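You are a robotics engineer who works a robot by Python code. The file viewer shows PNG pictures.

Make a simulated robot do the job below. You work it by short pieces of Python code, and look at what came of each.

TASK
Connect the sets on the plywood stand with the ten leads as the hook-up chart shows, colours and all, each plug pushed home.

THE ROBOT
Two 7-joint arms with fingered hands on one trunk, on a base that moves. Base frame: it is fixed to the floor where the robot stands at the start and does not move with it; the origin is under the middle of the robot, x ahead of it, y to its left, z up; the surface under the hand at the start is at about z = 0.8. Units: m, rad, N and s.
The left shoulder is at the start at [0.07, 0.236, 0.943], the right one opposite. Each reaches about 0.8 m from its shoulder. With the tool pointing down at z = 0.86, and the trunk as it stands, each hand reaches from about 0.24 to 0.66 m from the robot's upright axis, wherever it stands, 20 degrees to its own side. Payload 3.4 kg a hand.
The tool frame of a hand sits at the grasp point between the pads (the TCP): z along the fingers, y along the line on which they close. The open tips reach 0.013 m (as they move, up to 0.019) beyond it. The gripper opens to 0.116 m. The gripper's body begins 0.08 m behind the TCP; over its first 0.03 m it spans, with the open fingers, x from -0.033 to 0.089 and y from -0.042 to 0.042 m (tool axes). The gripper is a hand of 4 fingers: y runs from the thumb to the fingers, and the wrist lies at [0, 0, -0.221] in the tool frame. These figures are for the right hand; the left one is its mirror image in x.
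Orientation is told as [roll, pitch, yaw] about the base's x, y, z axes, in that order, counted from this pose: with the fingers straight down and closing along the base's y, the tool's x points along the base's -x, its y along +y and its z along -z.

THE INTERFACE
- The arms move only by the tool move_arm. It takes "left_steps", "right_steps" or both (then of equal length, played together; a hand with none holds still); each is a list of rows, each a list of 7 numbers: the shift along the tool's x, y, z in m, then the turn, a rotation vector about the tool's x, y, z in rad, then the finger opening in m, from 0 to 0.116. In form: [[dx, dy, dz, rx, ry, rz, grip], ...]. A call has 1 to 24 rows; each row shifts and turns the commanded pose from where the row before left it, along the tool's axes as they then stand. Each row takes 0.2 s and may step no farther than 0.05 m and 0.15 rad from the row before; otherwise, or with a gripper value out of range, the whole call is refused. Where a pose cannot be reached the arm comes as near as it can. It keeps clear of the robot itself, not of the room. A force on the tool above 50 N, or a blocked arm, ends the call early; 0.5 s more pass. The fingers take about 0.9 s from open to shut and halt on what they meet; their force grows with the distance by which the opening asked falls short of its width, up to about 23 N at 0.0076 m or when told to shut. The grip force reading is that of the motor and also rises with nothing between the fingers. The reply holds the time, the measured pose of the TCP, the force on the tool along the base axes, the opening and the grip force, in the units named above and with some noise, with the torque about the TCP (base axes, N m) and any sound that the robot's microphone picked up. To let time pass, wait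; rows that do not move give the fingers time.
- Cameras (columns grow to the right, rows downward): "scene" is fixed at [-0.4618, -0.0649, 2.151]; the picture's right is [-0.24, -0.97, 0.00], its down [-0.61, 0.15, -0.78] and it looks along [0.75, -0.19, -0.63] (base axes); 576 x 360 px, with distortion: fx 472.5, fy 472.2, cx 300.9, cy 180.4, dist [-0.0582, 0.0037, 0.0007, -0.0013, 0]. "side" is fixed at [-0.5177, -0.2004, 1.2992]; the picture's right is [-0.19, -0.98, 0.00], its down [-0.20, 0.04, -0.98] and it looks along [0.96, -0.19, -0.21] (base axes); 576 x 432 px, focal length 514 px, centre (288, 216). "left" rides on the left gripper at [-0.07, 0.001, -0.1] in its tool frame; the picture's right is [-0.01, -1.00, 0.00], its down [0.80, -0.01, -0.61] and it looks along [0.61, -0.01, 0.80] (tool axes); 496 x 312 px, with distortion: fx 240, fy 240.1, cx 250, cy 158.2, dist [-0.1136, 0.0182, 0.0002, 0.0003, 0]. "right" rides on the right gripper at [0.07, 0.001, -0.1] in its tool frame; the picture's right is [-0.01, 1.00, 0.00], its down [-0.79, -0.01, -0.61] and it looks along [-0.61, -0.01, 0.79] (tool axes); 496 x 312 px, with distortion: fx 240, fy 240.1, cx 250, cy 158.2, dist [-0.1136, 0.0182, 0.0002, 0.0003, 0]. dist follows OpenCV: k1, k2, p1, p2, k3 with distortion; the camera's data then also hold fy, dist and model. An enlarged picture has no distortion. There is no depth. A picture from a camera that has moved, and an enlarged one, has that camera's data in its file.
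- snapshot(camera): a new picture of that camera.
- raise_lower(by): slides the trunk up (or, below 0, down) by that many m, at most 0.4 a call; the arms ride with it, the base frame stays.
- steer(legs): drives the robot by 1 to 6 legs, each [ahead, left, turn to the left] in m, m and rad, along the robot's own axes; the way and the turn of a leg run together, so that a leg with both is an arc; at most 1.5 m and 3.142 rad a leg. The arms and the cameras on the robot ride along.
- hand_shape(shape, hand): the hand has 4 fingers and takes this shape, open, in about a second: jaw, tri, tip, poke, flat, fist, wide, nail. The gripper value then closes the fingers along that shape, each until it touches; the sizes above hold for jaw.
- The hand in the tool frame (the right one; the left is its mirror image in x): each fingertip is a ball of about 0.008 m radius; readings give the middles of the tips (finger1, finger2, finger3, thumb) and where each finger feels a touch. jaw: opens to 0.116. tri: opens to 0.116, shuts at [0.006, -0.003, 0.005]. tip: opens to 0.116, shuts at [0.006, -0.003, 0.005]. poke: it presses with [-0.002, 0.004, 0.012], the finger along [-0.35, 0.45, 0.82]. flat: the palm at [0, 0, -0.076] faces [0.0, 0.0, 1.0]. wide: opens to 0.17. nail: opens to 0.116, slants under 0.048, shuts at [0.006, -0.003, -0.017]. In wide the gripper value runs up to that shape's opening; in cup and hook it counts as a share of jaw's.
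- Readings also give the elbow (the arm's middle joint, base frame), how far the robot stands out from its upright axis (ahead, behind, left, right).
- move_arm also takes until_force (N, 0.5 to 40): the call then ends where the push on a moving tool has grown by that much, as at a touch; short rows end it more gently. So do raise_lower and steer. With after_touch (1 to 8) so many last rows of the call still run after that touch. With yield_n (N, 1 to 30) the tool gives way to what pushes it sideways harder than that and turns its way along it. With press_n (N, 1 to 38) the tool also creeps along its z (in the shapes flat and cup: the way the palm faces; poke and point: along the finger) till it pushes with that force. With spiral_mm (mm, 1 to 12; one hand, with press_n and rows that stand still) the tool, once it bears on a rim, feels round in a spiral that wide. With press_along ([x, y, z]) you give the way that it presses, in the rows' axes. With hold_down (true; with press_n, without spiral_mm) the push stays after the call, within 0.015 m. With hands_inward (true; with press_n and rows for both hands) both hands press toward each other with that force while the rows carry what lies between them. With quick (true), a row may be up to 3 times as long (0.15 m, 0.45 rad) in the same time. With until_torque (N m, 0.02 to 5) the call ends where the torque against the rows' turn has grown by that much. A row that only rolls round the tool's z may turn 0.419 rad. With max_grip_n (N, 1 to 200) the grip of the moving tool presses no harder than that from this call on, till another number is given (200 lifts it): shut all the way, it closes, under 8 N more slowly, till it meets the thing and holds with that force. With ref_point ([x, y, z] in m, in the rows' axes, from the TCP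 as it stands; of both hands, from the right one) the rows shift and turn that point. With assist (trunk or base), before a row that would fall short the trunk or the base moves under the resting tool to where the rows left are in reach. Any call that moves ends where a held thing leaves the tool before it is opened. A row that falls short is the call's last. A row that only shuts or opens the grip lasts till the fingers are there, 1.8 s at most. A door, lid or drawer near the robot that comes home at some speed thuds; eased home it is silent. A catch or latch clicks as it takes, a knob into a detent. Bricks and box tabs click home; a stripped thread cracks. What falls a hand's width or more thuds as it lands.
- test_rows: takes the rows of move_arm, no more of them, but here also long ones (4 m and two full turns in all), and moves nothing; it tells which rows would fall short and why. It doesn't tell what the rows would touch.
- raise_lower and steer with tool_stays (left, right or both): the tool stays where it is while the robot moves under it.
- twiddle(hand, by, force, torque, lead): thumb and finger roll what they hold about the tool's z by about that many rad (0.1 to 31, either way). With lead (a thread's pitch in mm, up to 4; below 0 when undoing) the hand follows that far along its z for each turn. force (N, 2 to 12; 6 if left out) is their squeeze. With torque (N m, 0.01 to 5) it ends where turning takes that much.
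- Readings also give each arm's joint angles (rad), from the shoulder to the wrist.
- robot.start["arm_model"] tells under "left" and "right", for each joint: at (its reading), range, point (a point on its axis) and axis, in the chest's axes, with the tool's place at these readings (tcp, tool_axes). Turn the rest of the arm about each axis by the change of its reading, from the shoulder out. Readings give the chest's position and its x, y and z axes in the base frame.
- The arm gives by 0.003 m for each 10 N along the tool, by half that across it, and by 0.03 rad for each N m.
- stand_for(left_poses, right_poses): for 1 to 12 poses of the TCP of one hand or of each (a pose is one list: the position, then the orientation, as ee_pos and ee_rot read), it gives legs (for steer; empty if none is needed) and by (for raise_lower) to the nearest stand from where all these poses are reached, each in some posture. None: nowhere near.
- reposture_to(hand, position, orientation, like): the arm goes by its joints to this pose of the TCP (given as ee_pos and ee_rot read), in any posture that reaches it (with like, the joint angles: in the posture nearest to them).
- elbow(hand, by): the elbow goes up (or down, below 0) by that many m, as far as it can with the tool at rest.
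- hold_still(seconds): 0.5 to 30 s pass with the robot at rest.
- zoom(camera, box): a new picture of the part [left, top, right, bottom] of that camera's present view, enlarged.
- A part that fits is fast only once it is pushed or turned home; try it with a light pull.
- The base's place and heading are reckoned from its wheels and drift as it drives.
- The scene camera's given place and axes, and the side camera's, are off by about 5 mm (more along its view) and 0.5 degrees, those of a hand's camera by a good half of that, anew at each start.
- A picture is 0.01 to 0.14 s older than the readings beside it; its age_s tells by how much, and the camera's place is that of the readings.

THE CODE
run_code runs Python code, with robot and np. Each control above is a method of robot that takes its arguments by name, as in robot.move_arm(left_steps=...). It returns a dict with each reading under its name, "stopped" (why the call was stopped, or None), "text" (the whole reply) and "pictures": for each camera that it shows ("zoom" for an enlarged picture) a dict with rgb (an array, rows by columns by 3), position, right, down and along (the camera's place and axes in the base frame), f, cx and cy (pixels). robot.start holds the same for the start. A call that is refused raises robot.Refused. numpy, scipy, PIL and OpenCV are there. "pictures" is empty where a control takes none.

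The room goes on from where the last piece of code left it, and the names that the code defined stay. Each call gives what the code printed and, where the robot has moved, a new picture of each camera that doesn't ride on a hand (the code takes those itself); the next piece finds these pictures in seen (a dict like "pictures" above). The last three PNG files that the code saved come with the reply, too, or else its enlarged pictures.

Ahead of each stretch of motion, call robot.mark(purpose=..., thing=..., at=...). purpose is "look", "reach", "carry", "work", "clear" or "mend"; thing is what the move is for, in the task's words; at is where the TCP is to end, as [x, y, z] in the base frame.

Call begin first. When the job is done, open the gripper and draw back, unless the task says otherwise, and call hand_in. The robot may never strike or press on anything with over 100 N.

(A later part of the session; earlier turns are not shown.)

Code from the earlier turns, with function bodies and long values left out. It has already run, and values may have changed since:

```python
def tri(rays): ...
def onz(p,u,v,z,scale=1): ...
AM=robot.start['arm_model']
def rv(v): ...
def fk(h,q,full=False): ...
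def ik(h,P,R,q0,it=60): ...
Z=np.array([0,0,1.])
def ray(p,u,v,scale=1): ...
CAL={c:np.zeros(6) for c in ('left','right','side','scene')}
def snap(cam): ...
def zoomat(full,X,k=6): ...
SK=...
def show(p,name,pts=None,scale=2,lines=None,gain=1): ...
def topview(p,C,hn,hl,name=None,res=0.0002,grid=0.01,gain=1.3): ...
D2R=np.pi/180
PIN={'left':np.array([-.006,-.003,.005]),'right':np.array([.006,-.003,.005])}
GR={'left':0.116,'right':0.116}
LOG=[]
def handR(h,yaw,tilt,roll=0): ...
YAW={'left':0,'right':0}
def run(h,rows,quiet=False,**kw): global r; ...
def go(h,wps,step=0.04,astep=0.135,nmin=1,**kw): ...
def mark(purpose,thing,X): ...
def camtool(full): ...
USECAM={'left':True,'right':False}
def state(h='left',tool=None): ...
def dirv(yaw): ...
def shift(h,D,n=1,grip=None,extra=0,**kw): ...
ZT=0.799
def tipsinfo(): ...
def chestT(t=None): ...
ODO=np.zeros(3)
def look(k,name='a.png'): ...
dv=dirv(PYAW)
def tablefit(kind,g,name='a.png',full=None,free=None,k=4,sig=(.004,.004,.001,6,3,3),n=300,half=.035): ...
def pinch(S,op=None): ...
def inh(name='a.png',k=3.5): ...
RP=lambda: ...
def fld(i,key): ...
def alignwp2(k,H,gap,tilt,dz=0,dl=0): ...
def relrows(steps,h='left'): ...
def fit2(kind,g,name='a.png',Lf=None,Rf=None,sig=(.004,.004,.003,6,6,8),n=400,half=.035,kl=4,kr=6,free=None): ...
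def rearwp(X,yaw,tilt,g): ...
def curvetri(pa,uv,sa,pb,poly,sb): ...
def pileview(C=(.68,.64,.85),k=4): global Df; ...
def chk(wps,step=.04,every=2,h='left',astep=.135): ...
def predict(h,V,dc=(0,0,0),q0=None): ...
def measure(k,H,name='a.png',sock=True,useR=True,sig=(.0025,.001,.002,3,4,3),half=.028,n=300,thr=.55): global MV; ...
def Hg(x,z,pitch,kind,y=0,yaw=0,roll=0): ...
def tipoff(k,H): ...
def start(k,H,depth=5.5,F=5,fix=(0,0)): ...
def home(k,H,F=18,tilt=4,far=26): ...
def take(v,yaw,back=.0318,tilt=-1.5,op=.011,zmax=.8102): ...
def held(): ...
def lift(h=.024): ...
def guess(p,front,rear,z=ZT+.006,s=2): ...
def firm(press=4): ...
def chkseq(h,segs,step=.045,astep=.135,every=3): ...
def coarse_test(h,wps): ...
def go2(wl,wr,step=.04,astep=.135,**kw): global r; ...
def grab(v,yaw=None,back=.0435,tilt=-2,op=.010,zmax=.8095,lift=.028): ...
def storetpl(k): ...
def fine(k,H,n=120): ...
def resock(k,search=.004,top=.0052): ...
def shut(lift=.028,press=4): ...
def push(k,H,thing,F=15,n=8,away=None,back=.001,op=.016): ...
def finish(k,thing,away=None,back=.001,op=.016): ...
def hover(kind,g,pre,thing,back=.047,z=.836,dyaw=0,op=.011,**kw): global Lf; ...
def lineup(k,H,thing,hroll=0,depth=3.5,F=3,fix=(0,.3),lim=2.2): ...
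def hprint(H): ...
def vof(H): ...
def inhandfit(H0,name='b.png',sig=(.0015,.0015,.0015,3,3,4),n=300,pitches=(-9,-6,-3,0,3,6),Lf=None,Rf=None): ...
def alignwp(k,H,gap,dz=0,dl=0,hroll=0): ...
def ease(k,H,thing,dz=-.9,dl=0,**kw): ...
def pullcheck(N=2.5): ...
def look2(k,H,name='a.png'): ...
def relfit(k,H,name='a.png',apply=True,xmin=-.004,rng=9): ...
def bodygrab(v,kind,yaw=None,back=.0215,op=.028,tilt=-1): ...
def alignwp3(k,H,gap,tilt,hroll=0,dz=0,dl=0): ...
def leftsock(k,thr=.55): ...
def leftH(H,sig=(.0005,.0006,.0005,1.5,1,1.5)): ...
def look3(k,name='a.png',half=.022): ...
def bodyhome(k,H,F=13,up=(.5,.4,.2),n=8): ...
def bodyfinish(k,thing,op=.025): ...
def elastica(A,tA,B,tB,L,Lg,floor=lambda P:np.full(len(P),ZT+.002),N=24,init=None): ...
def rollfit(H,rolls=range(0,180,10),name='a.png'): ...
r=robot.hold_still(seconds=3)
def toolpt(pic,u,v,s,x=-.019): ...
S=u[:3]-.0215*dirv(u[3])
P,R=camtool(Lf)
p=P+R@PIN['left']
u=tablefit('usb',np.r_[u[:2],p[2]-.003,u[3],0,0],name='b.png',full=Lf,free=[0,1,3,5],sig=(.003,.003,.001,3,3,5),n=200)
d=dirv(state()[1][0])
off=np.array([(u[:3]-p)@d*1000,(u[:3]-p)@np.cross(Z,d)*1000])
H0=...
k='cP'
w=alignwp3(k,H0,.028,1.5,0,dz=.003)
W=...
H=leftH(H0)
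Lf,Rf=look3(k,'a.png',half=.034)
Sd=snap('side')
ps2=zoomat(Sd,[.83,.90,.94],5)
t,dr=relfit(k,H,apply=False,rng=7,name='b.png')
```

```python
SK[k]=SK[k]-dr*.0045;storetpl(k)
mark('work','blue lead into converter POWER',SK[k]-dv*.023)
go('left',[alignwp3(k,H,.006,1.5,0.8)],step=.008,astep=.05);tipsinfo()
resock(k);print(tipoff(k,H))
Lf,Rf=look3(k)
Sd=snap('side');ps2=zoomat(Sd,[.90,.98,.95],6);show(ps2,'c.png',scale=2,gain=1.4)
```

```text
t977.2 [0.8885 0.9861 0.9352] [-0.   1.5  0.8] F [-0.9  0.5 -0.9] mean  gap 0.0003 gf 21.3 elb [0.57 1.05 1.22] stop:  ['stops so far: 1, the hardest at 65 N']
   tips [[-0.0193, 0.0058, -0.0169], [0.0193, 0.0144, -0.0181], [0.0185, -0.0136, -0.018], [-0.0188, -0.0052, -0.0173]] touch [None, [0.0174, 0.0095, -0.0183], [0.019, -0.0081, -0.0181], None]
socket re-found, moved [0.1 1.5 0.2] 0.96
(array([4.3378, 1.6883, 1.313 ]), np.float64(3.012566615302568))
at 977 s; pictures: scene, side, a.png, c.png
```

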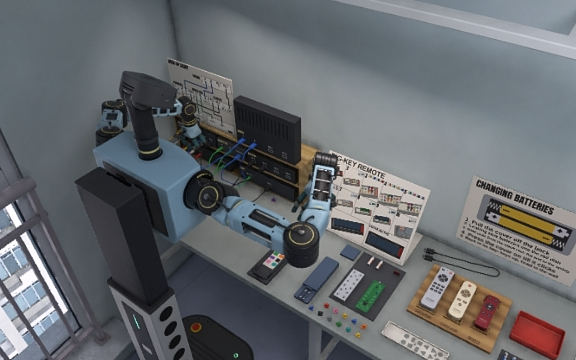

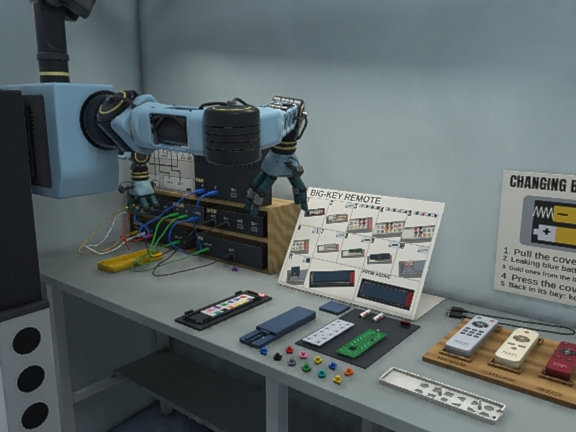

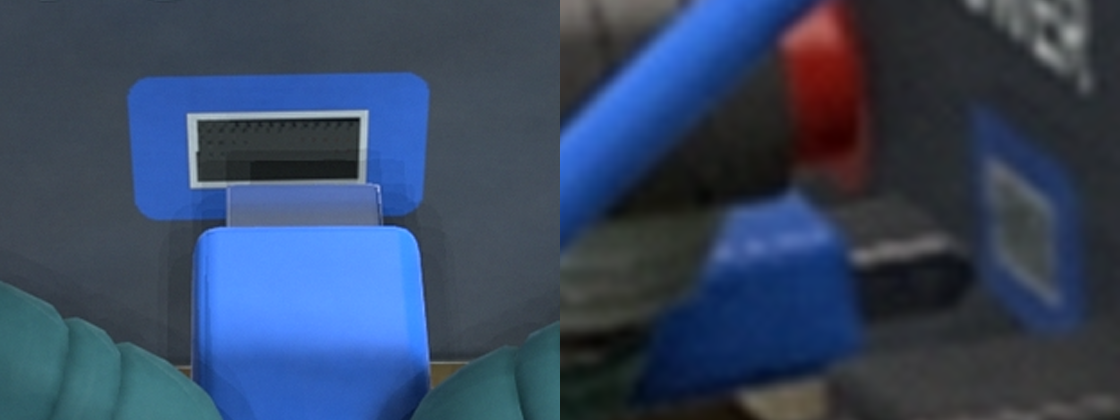

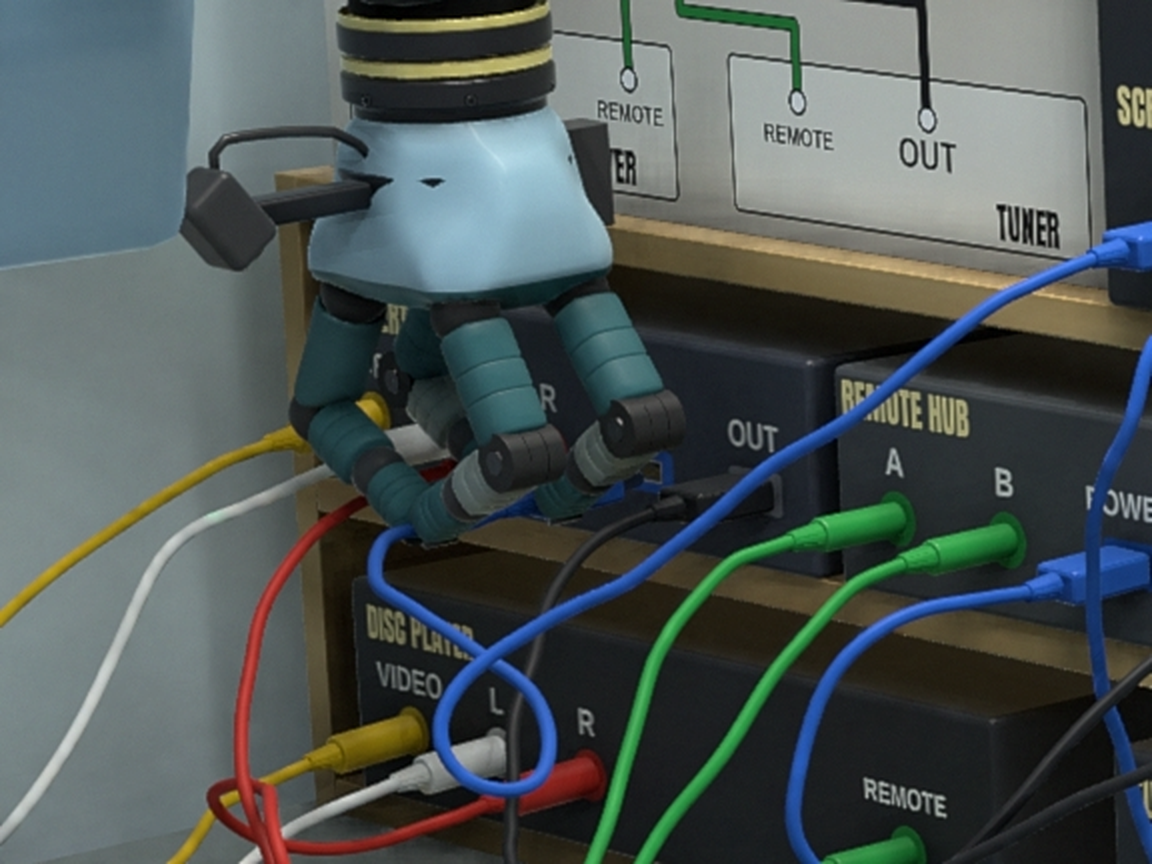

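```python
run('left',relrows([(1.5,1.2,.6,0),(1.8,.8,.4,0),(2.0,0,0,0),(1.7,0,0,.1),(1.5,0,0,.4),(1.3,0,0,.6)]),until_force=6);o,_=tipoff(k,H);print(o);tipsinfo();print(r['left_wrist_torque'])
Lf,Rf=look3(k,'b.png')
```

```text
t978.8 [0.8966 0.9891 0.937 ] [-0.   2.7  1.1] F [-4.8 -0.6  0. ] mean  gap 0.0003 gf 21.8 elb [0.58 1.04 1.22] stop:  ['stops so far: 1, the hardest at 65 N']
[-3.8817 -1.1138 -1.0584]
   tips [[-0.0193, 0.0058, -0.0169], [0.0193, 0.0144, -0.0181], [0.0185, -0.0136, -0.018], [-0.0188, -0.0052, -0.0173]] touch [None, [0.0179, 0.0083, -0.0184], [0.0187, -0.008, -0.0176], None]
[-0.02, -0.05, -0.02]
at 979 s; pictures: scene, side, b.png
```

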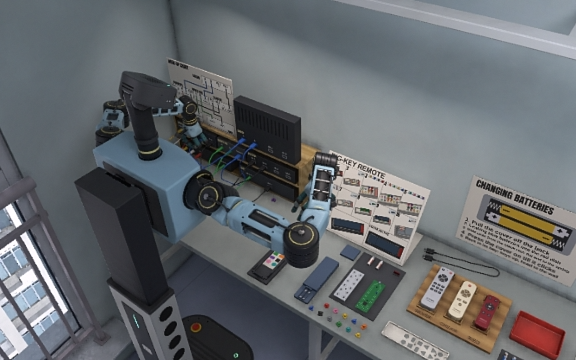

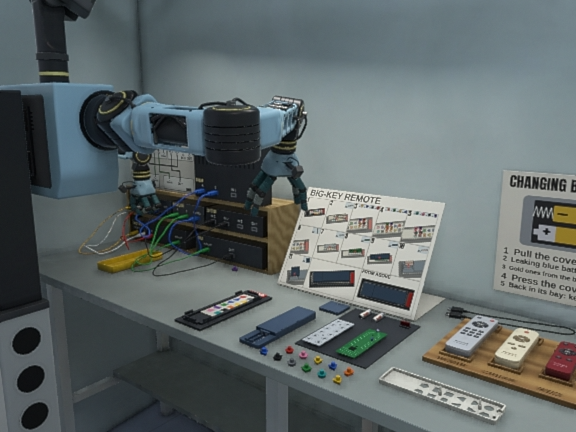

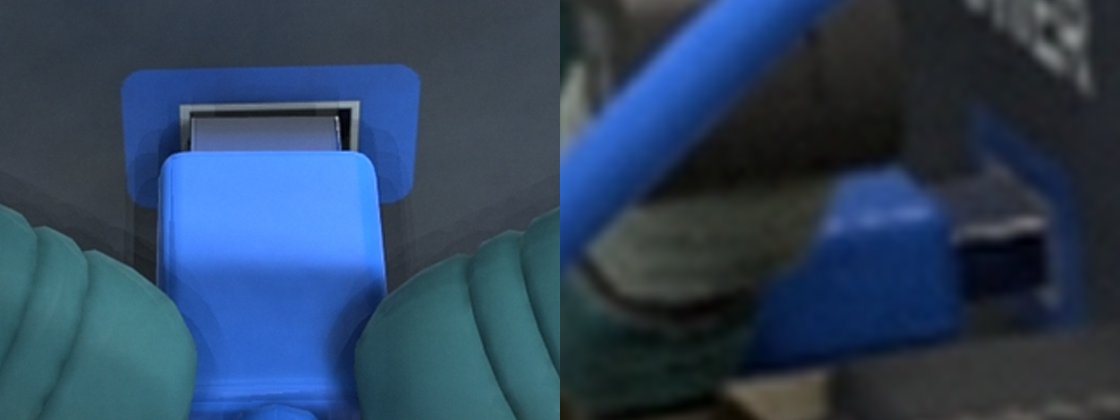

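```python
i0=len(LOG)
run('left',relrows([(1.5,-.3,.3,.7),(1.5,0,.4,.7),(1.5,0,.2,.7),(1.5,0,0,.7),(1.5,0,0,.4),(1.5,0,0,.1),(1.5,0,0,0),(1.0,0,0,0)]),until_force=13);print(tipoff(k,H));tipsinfo()
hd=[l for t_ in LOG[i0:] for l in t_.split('\n') if 'heard' in l];print(r['left_wrist_torque'],hd);look(k,'a.png')
if any('snap' in l for l in hd):
    bodyfinish(k,'last blue plug',op=.023)
    Sd=snap('side');pz=zoomat(Sd,[.85,.85,.93],3.5);show(pz,'c.png',scale=2,gain=1.3)
```

```text
t980.7 [0.9045 0.9883 0.9368] [-0.2  5.8  1.1] F [-12.4  -1.7  -0.7] mean  gap 0.0003 gf 21.7 elb [0.58 1.05 1.22] stop:  ['heard: snap', 'stops so far: 1, the hardest at 65 N']
(array([-11.6312,  -0.038 ,  -2.4435]), np.float64(7.289852367299436))
   tips [[-0.0193, 0.0058, -0.0169], [0.0193, 0.0144, -0.0181], [0.0185, -0.0136, -0.018], [-0.0188, -0.0052, -0.0173]] touch [None, [0.0175, 0.0087, -0.0184], [0.0196, -0.008, -0.018], None]
[-0.14, -0.14, -0.02] ['heard: snap']
pull 4.7 N, hand back 2.1 mm None []
t985.1 [0.9009 0.9872 0.94  ] [0.1 6.2 0.9] F [-0.2 -0.5  0.1] mean  gap 0.0228 gf 0.2 elb [0.57 1.05 1.22] stop:  ['stops so far: 1, the hardest at 65 N']
   tips [[-0.0192, 0.0193, -0.0178], [0.0189, 0.0192, -0.017], [0.0189, -0.0188, -0.0169], [-0.0189, -0.0192, -0.0169]] touch None
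at 985 s; pictures: scene, side, a.png, b.png, c.png
```

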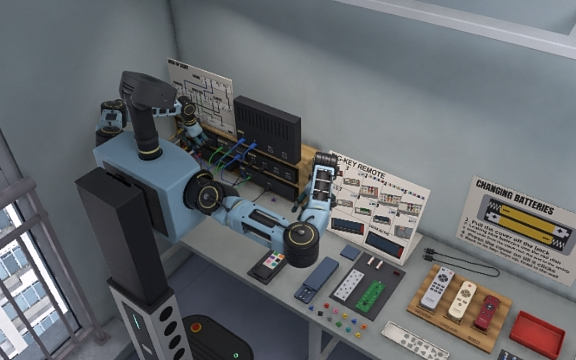

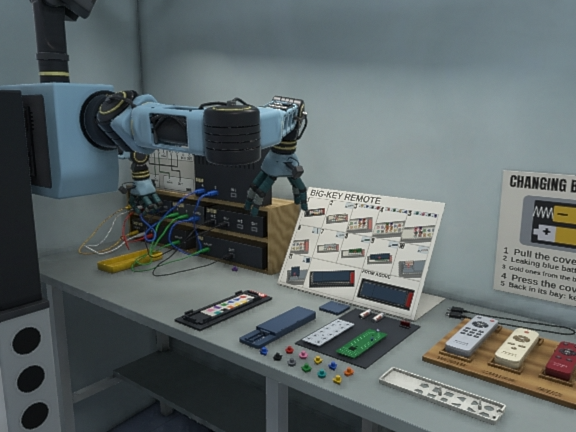

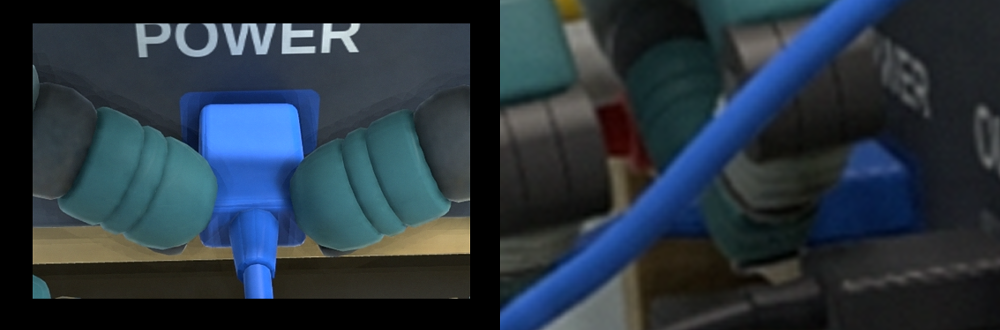

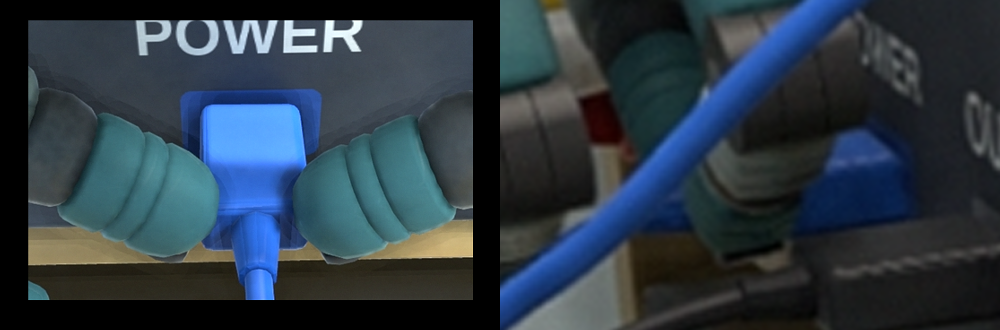

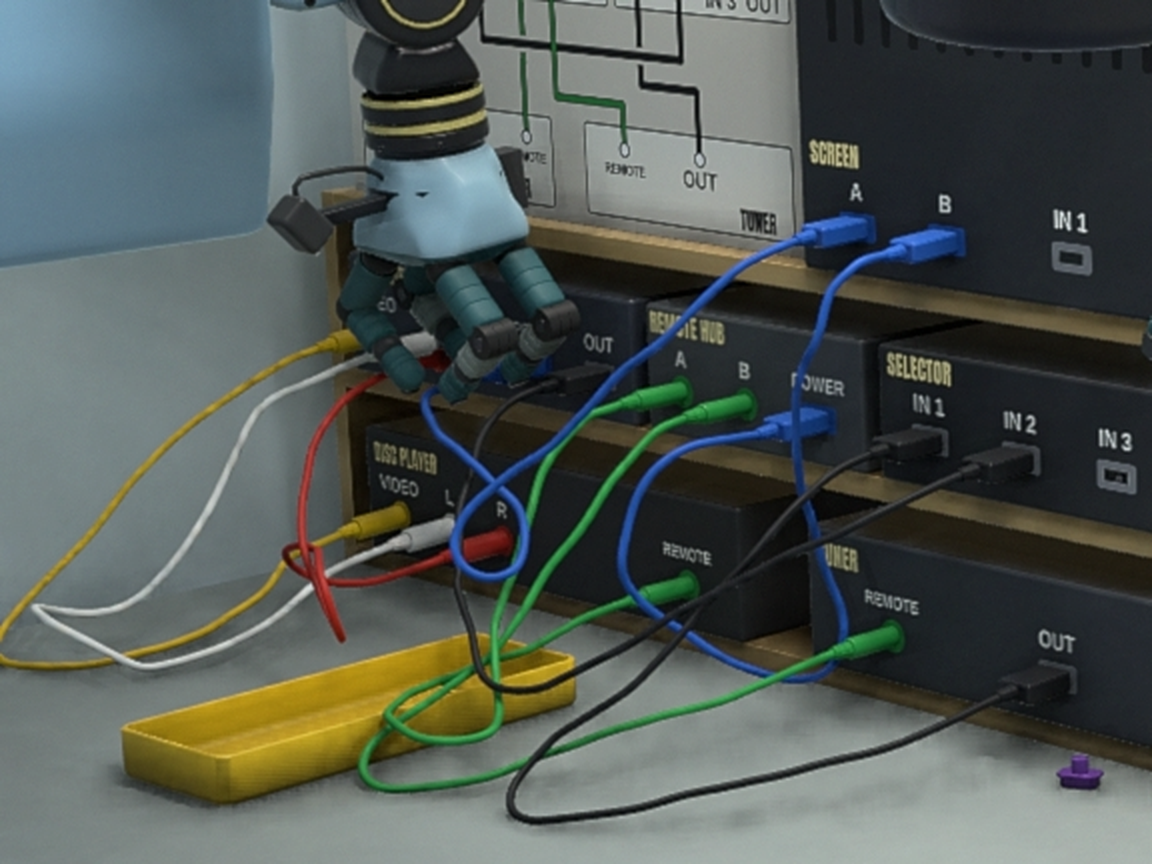

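```python
Sc=snap('scene');Sd=snap('side')
pc=zoomat(Sc,[1.0,-.2,.80],3.5);show(pc,'a.png',scale=2,gain=1.2)
topview(pc,[0.98,-0.19,ZT+.004],.2,.28,'b.png',res=.0005,grid=.04,gain=1.2)
show(Sc,'c.png',scale=2.2,gain=1.3)
print(r['text'])
```

```text
t: 985.1
left_ee_pos: [1.328, -0.0256, 0.9213]
left_ee_rot: [-0.014, 0.11, 2.276]
left_wrist_force: [-0.5, -0.2, 0.1]
left_wrist_torque: [-0.02, 0.0, 0.01]
left_finger_gap: 0.0228
left_gripper_force: 0.2
left_shape: nail
left_fingertips: [[-0.0192, 0.0193, -0.0178], [0.0189, 0.0192, -0.017], [0.0189, -0.0188, -0.0169], [-0.0189, -0.0192, -0.0169]]
left_joint angles: [1.264, 1.009, -1.527, 1.33, 1.408, -1.22, -1.244]
left_elbow: [1.169, 0.2519, 1.2211]
right_ee_pos: [0.6718, -0.3957, 1.0715]
right_ee_rot: [-0.004, -0.242, 0.325]
right_wrist_force: [-0.2, 0.6, 0.7]
right_wrist_torque: [0.02, 0.04, -0.04]
right_finger_gap: 0.1147
right_gripper_force: 0.0
right_shape: jaw
right_fingertips: [[0.0188, 0.0663, 0.0037], [-0.0194, 0.0661, 0.0051], [-0.0197, -0.0664, 0.0044], [0.0191, -0.0661, 0.004]]
right_joint angles: [2.334, 1.674, -2.244, 2.124, 1.707, -1.489, -2.26]
right_elbow: [0.3478, -0.2748, 1.2538]
left joints allow a turn about the tool's z of: [1.745, -4.189]
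trunk travel left (down, up): [-0.779, 0.161]
robot x, y, heading: [0.6767, 0.1247, -0.845]
stands out: [0.574, 0.263, 0.514, 0.575]
chest position: [0.6777, 0.1219, 1.271]
chest axes: [[0.6653, -0.7466, -0.0021], [0.7466, 0.6653, 0.0001], [0.0013, -0.0017, 1.0]]
stops so far: 1, the hardest at 65 N
at 985 s; pictures: a.png, b.png, c.png
```

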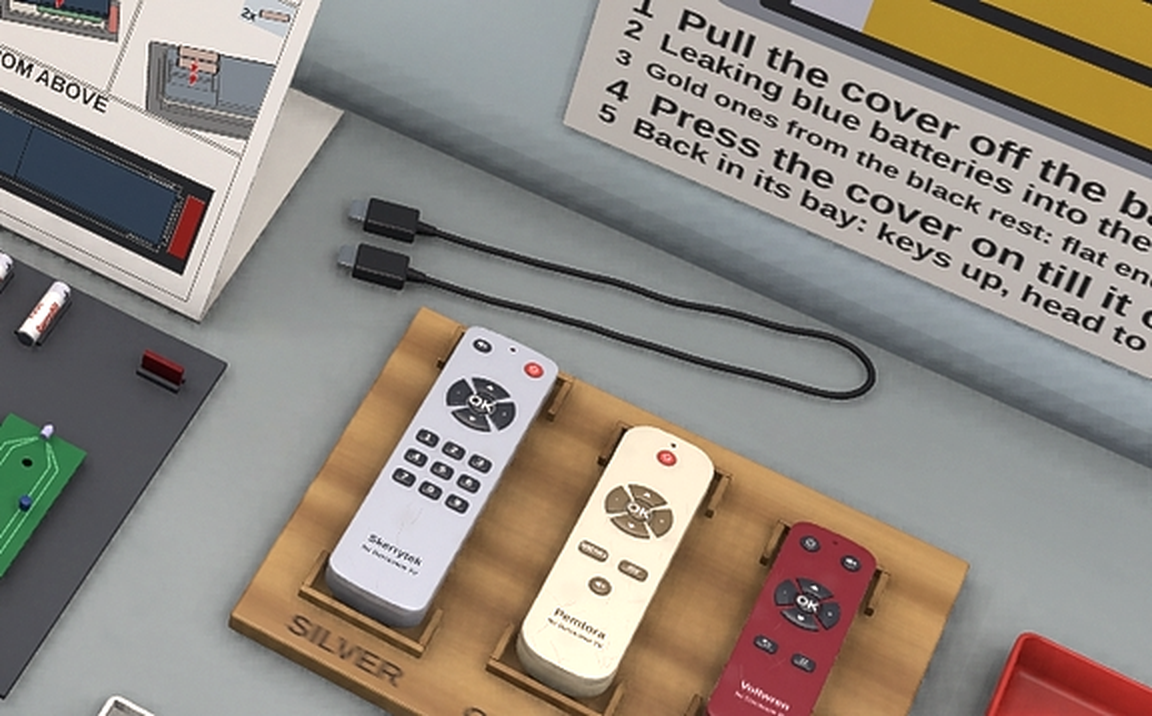

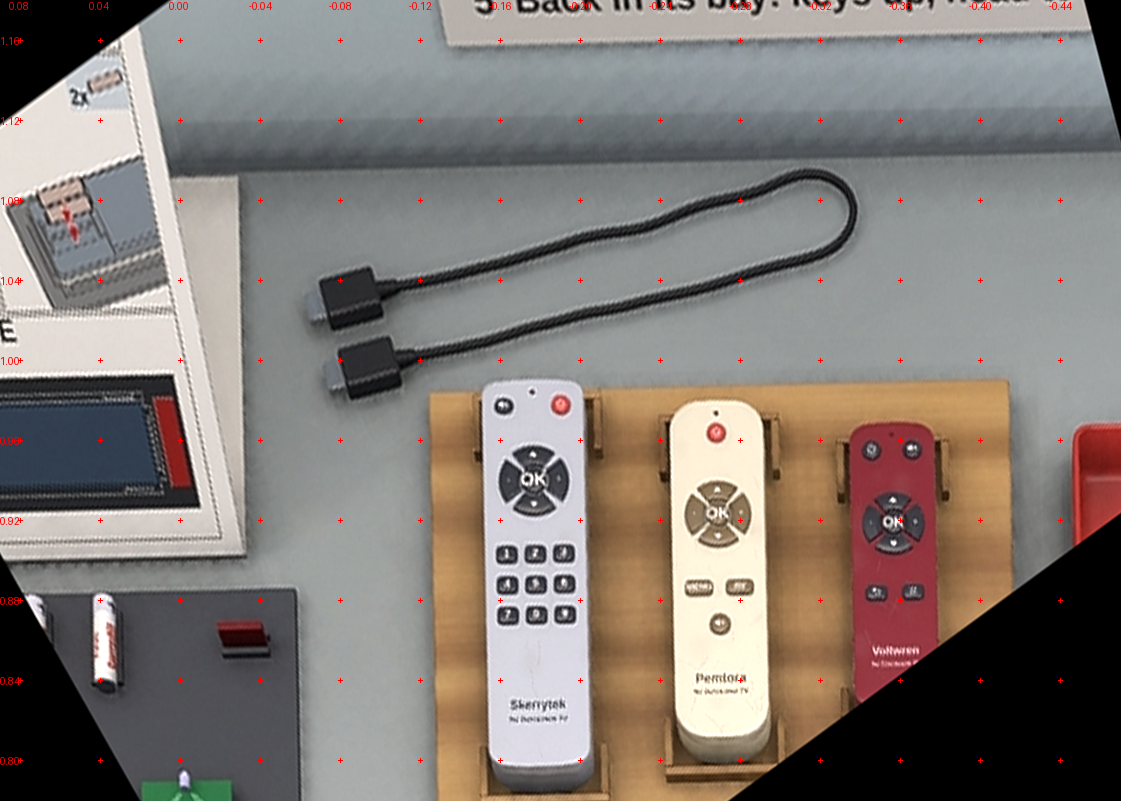

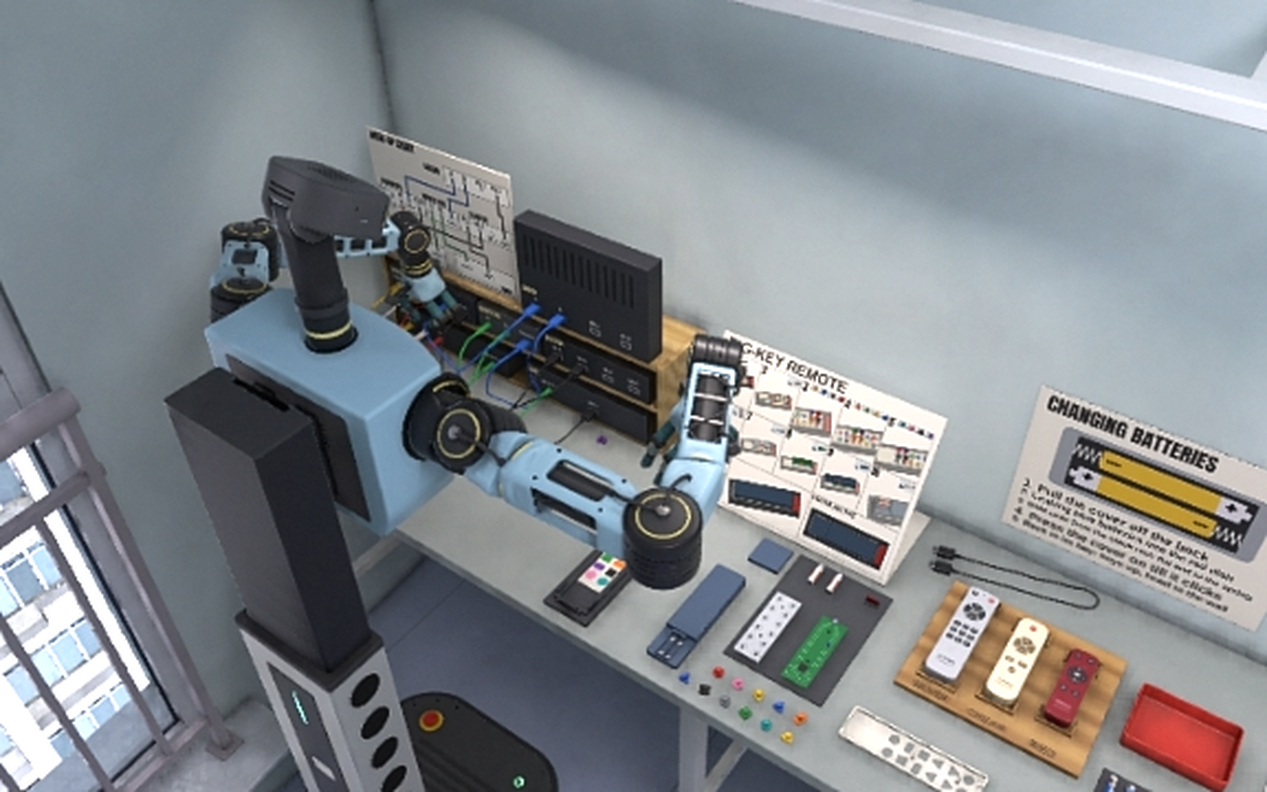

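```python
ps=zoomat(Sd,[1.0,-.2,.81],4);show(ps,'a.png',scale=2,gain=1.3)
show(Sd,'b.png',scale=2.2,gain=1.5)
pcb=zoomat(Sc,[.5,.35,.15],2.2);show(pcb,'c.png',scale=2,gain=1.7)
print(ODO); print(USECAM,CAL.keys())
```

```text
[0. 0. 0.]
{'left': True, 'right': False} dict_keys(['left', 'right', 'side', 'scene'])
at 985 s; pictures: a.png, b.png, c.png
```

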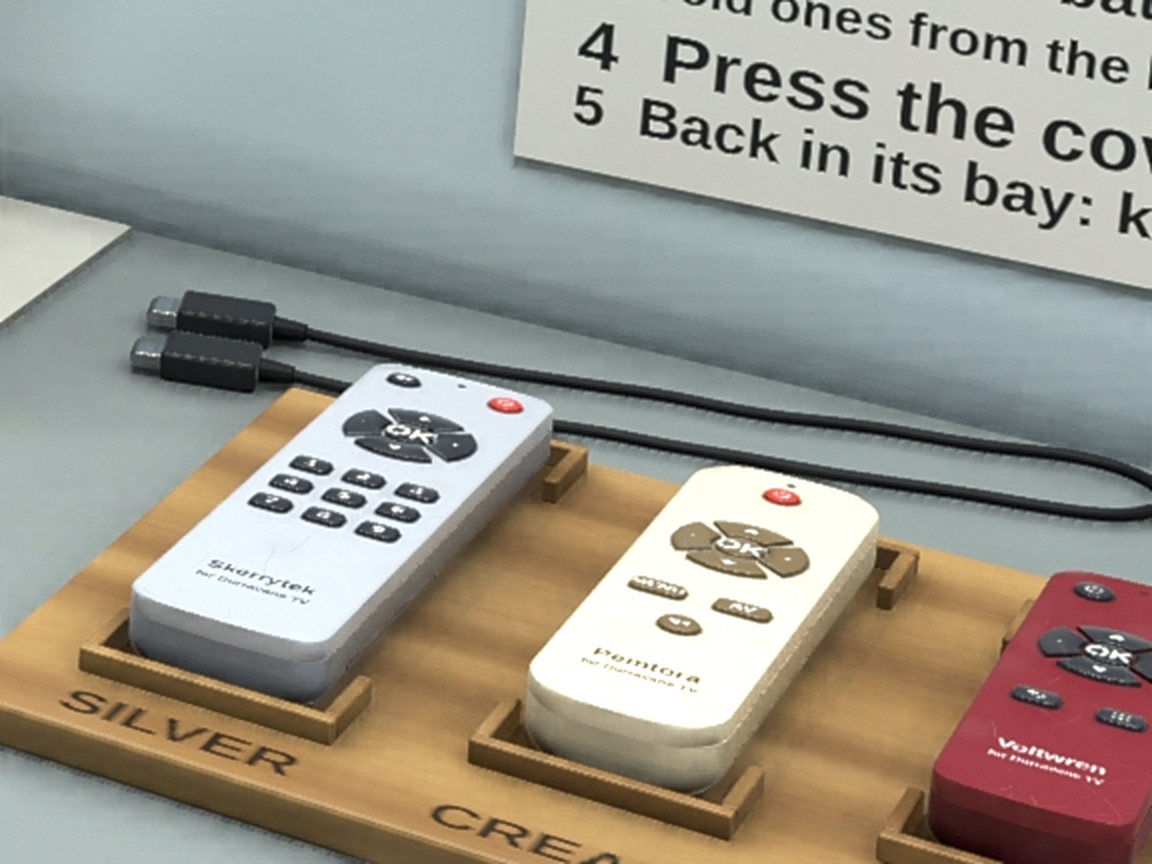

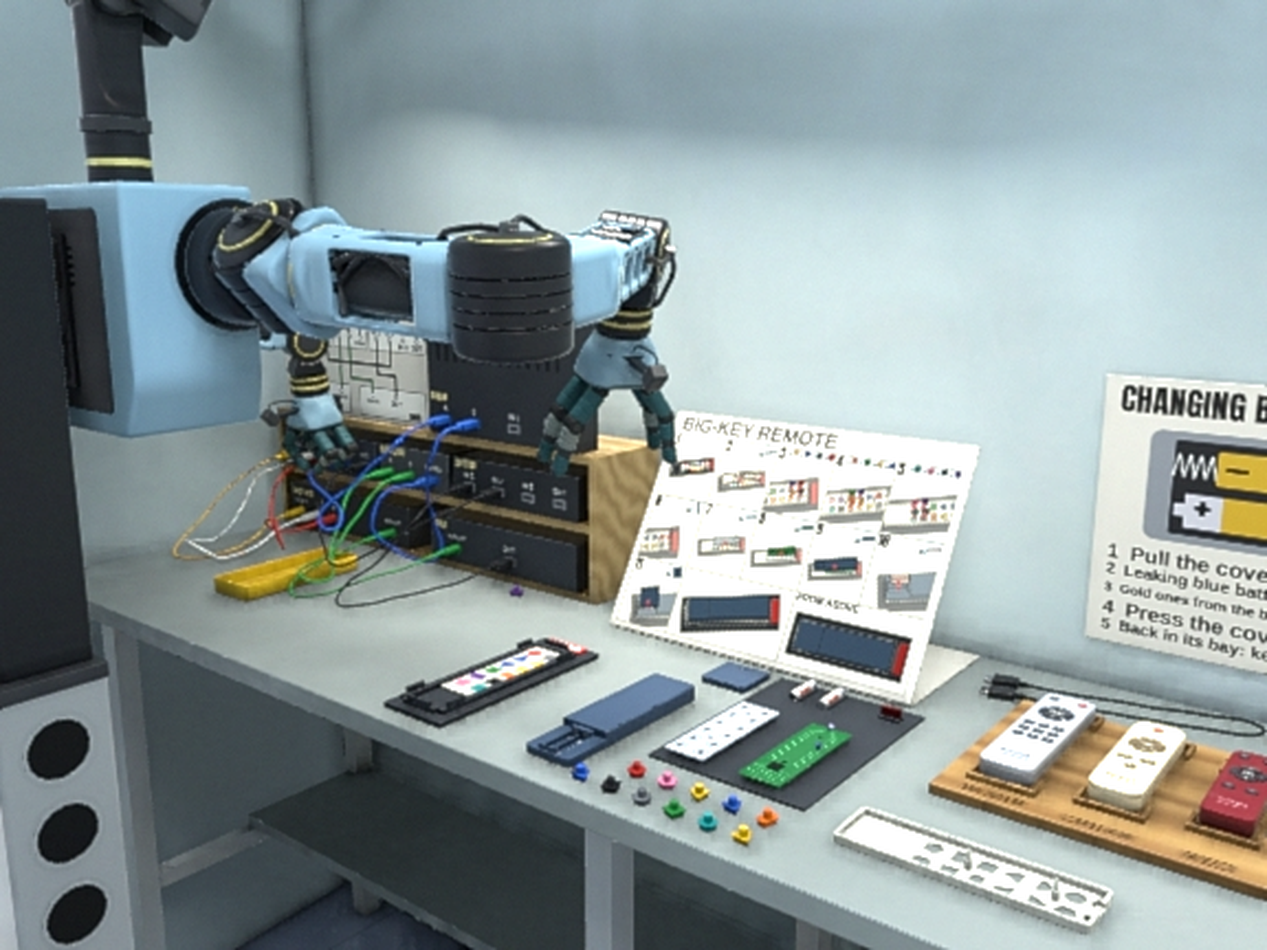

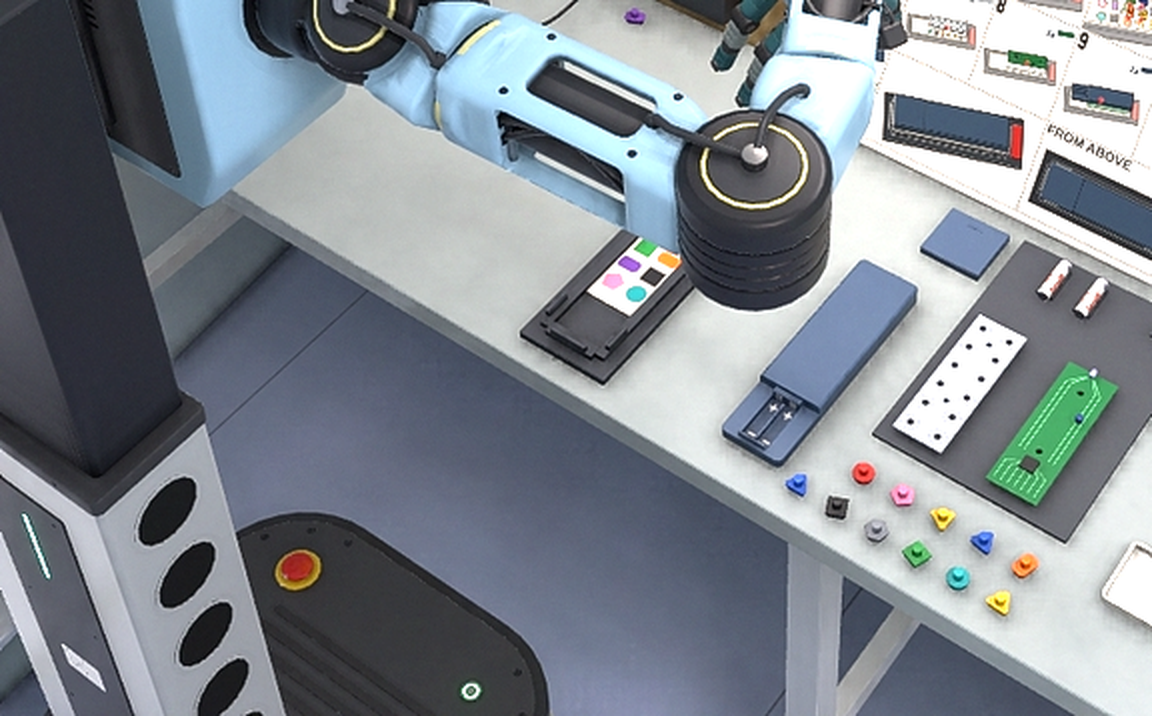

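```python
for nm,a_,b_ in[('board back-left',(422,308),(295,389)),('silver LED',(513,350),(462,386)),('cream LED',(674,446),(791,485)),('cradle',(572,378),(585,450)),('cradle cream',(731,479),(917,551)),('card foot',(345,115),(131,230)),('poster',(564,122),(514,155)),('near tip',(338,254),(133,356)),('far tip',(349,208),(148,311)),('near sleeve',(427,279),(295,379)),('far sleeve',(437,232),(308,335))]:
    X,e=tri([ray(pc,*a_,2),ray(ps,*b_,2)]);print(nm,np.round(X,4),np.round(e[0]*1000,1))
for nm,a_,b_ in[('card TR',(948,417),(979,446)),('card BR',(888,582),(913,704)),('card TL',(724,331),(678,411))]:
    X,e=tri([ray(Sc,*a_,2.2),ray(Sd,*b_,2.2)]);print(nm,np.round(X,4),np.round(e[0]*1000,1))
print('leg front-right edge',curvetri(Sd,(612,900),2.2,pcb,[(823,560),(820,716)],2))
print('leg front-left edge',curvetri(Sd,(585,900),2.2,pcb,[(788,545),(786,716)],2))
for z in(.15,.2,.25,.3):
    print(z,[np.round(onz(pcb,*q,z,2)[:2],3).tolist() for q in[(250,522),(300,513),(360,527),(440,580),(515,635),(545,680),(548,712),(298,567),(470,690)]])
print('near strand',[np.round(onz(pc,*q,ZT+.0022,2)[:2],4).tolist() for q in[(500,302),(560,319),(620,337),(680,361),(740,378),(800,392)]])
print('far strand',[np.round(onz(pc,*q,ZT+.0022,2)[:2],4).tolist() for q in[(500,253),(560,270),(620,283),(680,301),(740,315),(800,331),(850,345),(872,378)]])
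print('wall',[np.round(onz(ps,*q,ZT,2)[:2],4).tolist() for q in[(140,231),(500,311),(800,383),(1040,440)]])
for z in(.25,.3,.35,.4): print('shelf',z,np.round(onz(Sd,249,822,z,2.2),3),np.round(onz(Sd,520,950,z,2.2),3),np.round(onz(Sd,345,775,z,2.2),3))
```

```text
board back-left [ 0.9752 -0.1269  0.8113] 0.4
silver LED [ 0.957  -0.1805  0.8329] 0.3
cream LED [ 0.9462 -0.2705  0.8333] 0.6
cradle [ 0.9718 -0.2104  0.8173] 0.1
cradle cream [ 0.9547 -0.3002  0.8205] 0.4
card foot [ 1.0896 -0.0297  0.8027] 0.6
poster [ 1.1111 -0.1422  0.8491] 0.6
near tip [ 0.9925 -0.0714  0.801 ] 0.1
far tip [ 1.0253 -0.0623  0.803 ] 0.3
near sleeve [ 1.0025 -0.1181  0.8031] 0.7
far sleeve [ 1.0368 -0.1088  0.8038] 0.7
card TR [ 1.0554 -0.026   1.0637] 0.8
card BR [ 0.9127 -0.0317  0.8022] 1.8
card TL [1.0359 0.3884 1.0648] 0.3
leg front-right edge (array([0.5978, 0.1281, 0.6561]), [0.0009451128574782279, 0.0009451128574784556])
leg front-left edge (array([0.6014, 0.1668, 0.6386]), [0.0004910526919630667, 0.0004910526919633294])
0.15 [[0.531, 0.86], [0.573, 0.822], [0.6, 0.754], [0.603, 0.634], [0.602, 0.523], [0.581, 0.462], [0.555, 0.436], [0.522, 0.773], [0.525, 0.519]]
0.2 [[0.512, 0.828], [0.553, 0.792], [0.579, 0.725], [0.583, 0.609], [0.581, 0.5], [0.561, 0.441], [0.536, 0.415], [0.503, 0.744], [0.507, 0.496]]
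0.25 [[0.493, 0.797], [0.533, 0.761], [0.559, 0.697], [0.562, 0.583], [0.561, 0.477], [0.541, 0.419], [0.516, 0.394], [0.485, 0.715], [0.488, 0.473]]
0.3 [[0.474, 0.765], [0.513, 0.731], [0.538, 0.668], [0.542, 0.557], [0.54, 0.454], [0.521, 0.398], [0.497, 0.373], [0.466, 0.685], [0.469, 0.45]]
near strand [[1.0129, -0.1569], [1.0208, -0.1876], [1.028, -0.2183], [1.0312, -0.2502], [1.0389, -0.2799], [1.0484, -0.3087]]
far strand [[1.0458, -0.143], [1.0537, -0.1743], [1.0642, -0.2042], [1.0712, -0.2352], [1.0809, -0.2648], [1.0891, -0.2947], [1.0954, -0.3195], [1.0802, -0.3362]]
wall [[1.0996, -0.0281], [1.106, -0.1431], [1.1066, -0.2318], [1.1075, -0.2973]]
shelf 0.25 [0.842 1.215 0.25 ] [0.893 0.566 0.25 ] [1.066 1.234 0.25 ]
shelf 0.3 [0.794 1.131 0.3  ] [0.843 0.514 0.3  ] [1.007 1.149 0.3  ]
shelf 0.35 [0.746 1.048 0.35 ] [0.792 0.461 0.35 ] [0.949 1.065 0.35 ]
shelf 0.4 [0.698 0.964 0.4  ] [0.742 0.409 0.4  ] [0.89 0.98 0.4 ]
at 985 s; pictures: none, as the robot has not moved
```

```python
print('column cap front-right',tri([ray(pcb,203,405,2),ray(Sd,107,662,2.2)]))
c,Rc=chestT();print(c,Rc,YAW,GR)
PINJ=PIN['right'].copy();PIN['right']=np.array([-.019,0,-.017])
print(state('right'))
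```

```text
column cap front-right (array([0.2957, 0.4887, 0.9037]), [0.0006255757001870694, 0.0006255757001870826])
[0.3485 0.5939 1.271 ] [[ 0.9998 -0.0193  0.0021]
 [ 0.0193  0.9998 -0.0001]
 [-0.0021  0.0001  1.    ]] {'left': np.float64(0.11536520846454634), 'right': np.float64(68.0)} {'left': 0.023, 'right': 0.116}
(array([0.7429, 0.2659, 1.0926]), array([67.9662, 13.8657, -0.2225]))
at 985 s; pictures: none, as the robot has not moved
```

```python
def armat(h,w,base,zc,q0):
    c=np.array([base[0]+.002,base[1]-.001,zc]);Rc=rv(Z*(1.1+(base[2] if len(base)>2 else 0))*D2R)
    R=handR(h,*w[3:6]);P=np.array(w[:3])-R@PIN[h];q,e=ik(h,Rc.T@(P-c),Rc.T@R,q0);pts=fk(h,q,True)[2]@Rc.T+c;return q,e,pts
def segdist(A,B,C,D):
    s=np.linspace(0,1,60)[:,None];return np.linalg.norm((A+(B-A)*s)[:,None]-(C+(D-C)*s)[None],axis=2).min()
CE=(np.array([.9127,-.0317,.802]),np.array([1.0554,-.026,1.0637]));CT=(CE[1],np.array([1.036,.388,1.065]))
print(AM['right']['range'])
def sim(seq,q0):
    q=np.array(q0);prev=None
    for w,base,zc in seq:
        w=np.array(w,float)
        if prev is not None:
            for s in np.linspace(0,1,12)[1:]:
                q,e,pts=armat('right',prev[0]+(w-prev[0])*s,np.array(prev[1])+(np.array(base)-np.array(prev[1]))*s,prev[2]+(zc-prev[2])*s,q)
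        else: q,e,pts=armat('right',w,base,zc,q)
        print(w[:6],base,zc,'err %.3f'%e,'elb',np.round(pts[3],2),'wr',np.round(pts[5],2),'card %.3f %.3f'%(segdist(pts[3],pts[5],*CE),segdist(pts[3],pts[5],*CT)),np.round(q,2));prev=(w,base,zc)
B0=(.346,.595);B1=(.52,.45);B2=(.35,.52)
p,a=state('right')
seq=[([*p,*a],B0,1.271),([.70,-.03,1.13,85,-15,0],B0,1.271),([.874,-.175,1.13,85,-15,0],B1,1.271),([.874,-.175,.97,85,-15,0],B1,1.11),([1.0,-.235,.92,90,-30,0],B1,1.11),([1.03,-.24,.85,92,-32,0],B1,1.11),([1.03,-.24,.807,92,-32,0],B1,1.11),
 ([1.02,-.24,.92,92,-30,0],B1,1.11),([1.02,-.24,1.16,92,-30,0],B1,1.35),([.97,-.22,1.26,80,-15,0],B1,1.35),([.80,-.15,1.26,80,-15,0],B2,1.35),([.76,.15,1.25,40,0,0],B2,1.35),([.80,.47,1.2,5,10,0],B2,1.35),([.80,.47,1.12,5,10,0],B2,1.27),([.72,.50,1.0,5,10,0],B2,1.27),([.75,.56,.92,5,10,0],B2,1.27),([.665,.56,.81,5,-5,0],B2,1.27)]
sim(seq,r['right_joint angles'])
```

```text
[[-1.15192, 2.96706], [-0.40143, 2.56563], [-2.56563, 2.56563], [0.03491, 2.51327], [-2.86234, 2.86234], [-2.00713, 2.00713], [-3.00197, 3.00197]]
[ 0.7429  0.2659  1.0926 67.9662 13.8657 -0.2225] (0.346, 0.595) 1.271 err 0.000 elb [0.44 0.09 1.26] wr [0.72 0.2  1.29] card 0.466 0.396 [ 2.33  1.65 -2.25  2.11  1.71 -1.48 -2.26]
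[  0.7   -0.03   1.13  85.   -15.     0.  ] (0.346, 0.595) 1.271 err 0.063 elb [0.41 0.09 1.33] wr [0.71 0.06 1.31] card 0.433 0.420 [ 0.64  1.85 -0.71  1.72  1.42 -1.53 -2.91]
[  0.874  -0.175   1.13   85.    -15.      0.   ] (0.52, 0.45) 1.271 err 0.063 elb [ 0.58 -0.05  1.33] wr [ 0.89 -0.08  1.31] card 0.306 0.306 [ 0.64  1.85 -0.71  1.72  1.42 -1.53 -2.91]
[  0.874  -0.175   0.97   85.    -15.      0.   ] (0.52, 0.45) 1.11 err 0.063 elb [ 0.58 -0.05  1.17] wr [ 0.89 -0.08  1.15] card 0.200 0.200 [ 0.64  1.85 -0.7   1.72  1.42 -1.53 -2.91]
[  1.     -0.235   0.92   90.    -30.      0.   ] (0.52, 0.45) 1.11 err 0.094 elb [ 0.62 -0.04  1.21] wr [ 0.9 -0.1  1.1] card 0.172 0.177 [ 0.04  1.98 -0.46  1.62  1.31 -1.02 -2.91]
[  1.03  -0.24   0.85  92.   -32.     0.  ] (0.52, 0.45) 1.11 err 0.100 elb [ 0.63 -0.06  1.13] wr [ 0.92 -0.1   1.03] card 0.128 0.157 [-0.26  1.68 -0.08  1.51  1.   -1.09 -2.91]
[  1.03   -0.24    0.807  92.    -32.      0.   ] (0.52, 0.45) 1.11 err 0.107 elb [ 0.63 -0.06  1.11] wr [ 0.91 -0.1   1.  ] card 0.121 0.173 [-0.29  1.6  -0.08  1.51  0.93 -1.09 -2.91]
[  1.02  -0.24   0.92  92.   -30.     0.  ] (0.52, 0.45) 1.11 err 0.067 elb [ 0.69 -0.04  1.16] wr [ 0.98 -0.1   1.08] card 0.103 0.107 [-0.85  1.92  0.45  1.26  1.24 -1.16 -2.96]
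[  1.02  -0.24   1.16  92.   -30.     0.  ] (0.52, 0.45) 1.35 err 0.067 elb [ 0.69 -0.04  1.4 ] wr [ 0.98 -0.1   1.32] card 0.274 0.274 [-0.85  1.92  0.45  1.26  1.24 -1.16 -2.96]
[  0.97  -0.22   1.26  80.   -15.     0.  ] (0.52, 0.45) 1.35 err 0.080 elb [ 0.66 -0.02  1.47] wr [ 0.95 -0.11  1.43] card 0.392 0.392 [-0.28  2.06 -0.01  1.32  1.71 -1.33 -2.96]
[  0.8   -0.15   1.26  80.   -15.     0.  ] (0.35, 0.52) 1.35 err 0.080 elb [0.49 0.05 1.47] wr [ 0.78 -0.04  1.43] card 0.459 0.459 [-0.28  2.06 -0.01  1.32  1.71 -1.33 -2.96]
[ 0.76  0.15  1.25 40.    0.    0.  ] (0.35, 0.52) 1.35 err 0.000 elb [0.47 0.02 1.39] wr [0.75 0.14 1.45] card 0.525 0.493 [-0.53  1.69  0.8   1.97  1.78 -1.77 -1.76]
[ 0.8   0.47  1.2   5.   10.    0.  ] (0.35, 0.52) 1.35 err 0.025 elb [0.64 0.15 1.45] wr [0.74 0.44 1.4 ] card 0.594 0.452 [-1.09  2.52  1.24  2.04  1.73 -1.27 -0.28]
[ 0.8   0.47  1.12  5.   10.    0.  ] (0.35, 0.52) 1.27 err 0.025 elb [0.64 0.15 1.37] wr [0.74 0.44 1.32] card 0.546 0.396 [-1.09  2.52  1.24  2.04  1.73 -1.27 -0.28]
[ 0.72  0.5   1.    5.   10.    0.  ] (0.35, 0.52) 1.27 err 0.068 elb [0.64 0.15 1.37] wr [0.66 0.42 1.22] card 0.540 0.406 [-1.09  2.52  0.95  2.35  1.43 -0.96  0.05]
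[ 0.75  0.56  0.92  5.   10.    0.  ] (0.35, 0.52) 1.27 err 0.152 elb [0.64 0.15 1.36] wr [0.68 0.39 1.19] card 0.531 0.378 [-1.09  2.52  0.8   2.3   1.32 -0.74  0.03]
[ 0.665  0.56   0.81   5.    -5.     0.   ] (0.35, 0.52) 1.27 err 0.213 elb [0.64 0.14 1.36] wr [0.67 0.36 1.14] card 0.521 0.379 [-1.09  2.52  0.58  2.32  1.54 -0.54 -0.17]
at 985 s; pictures: none, as the robot has not moved
```

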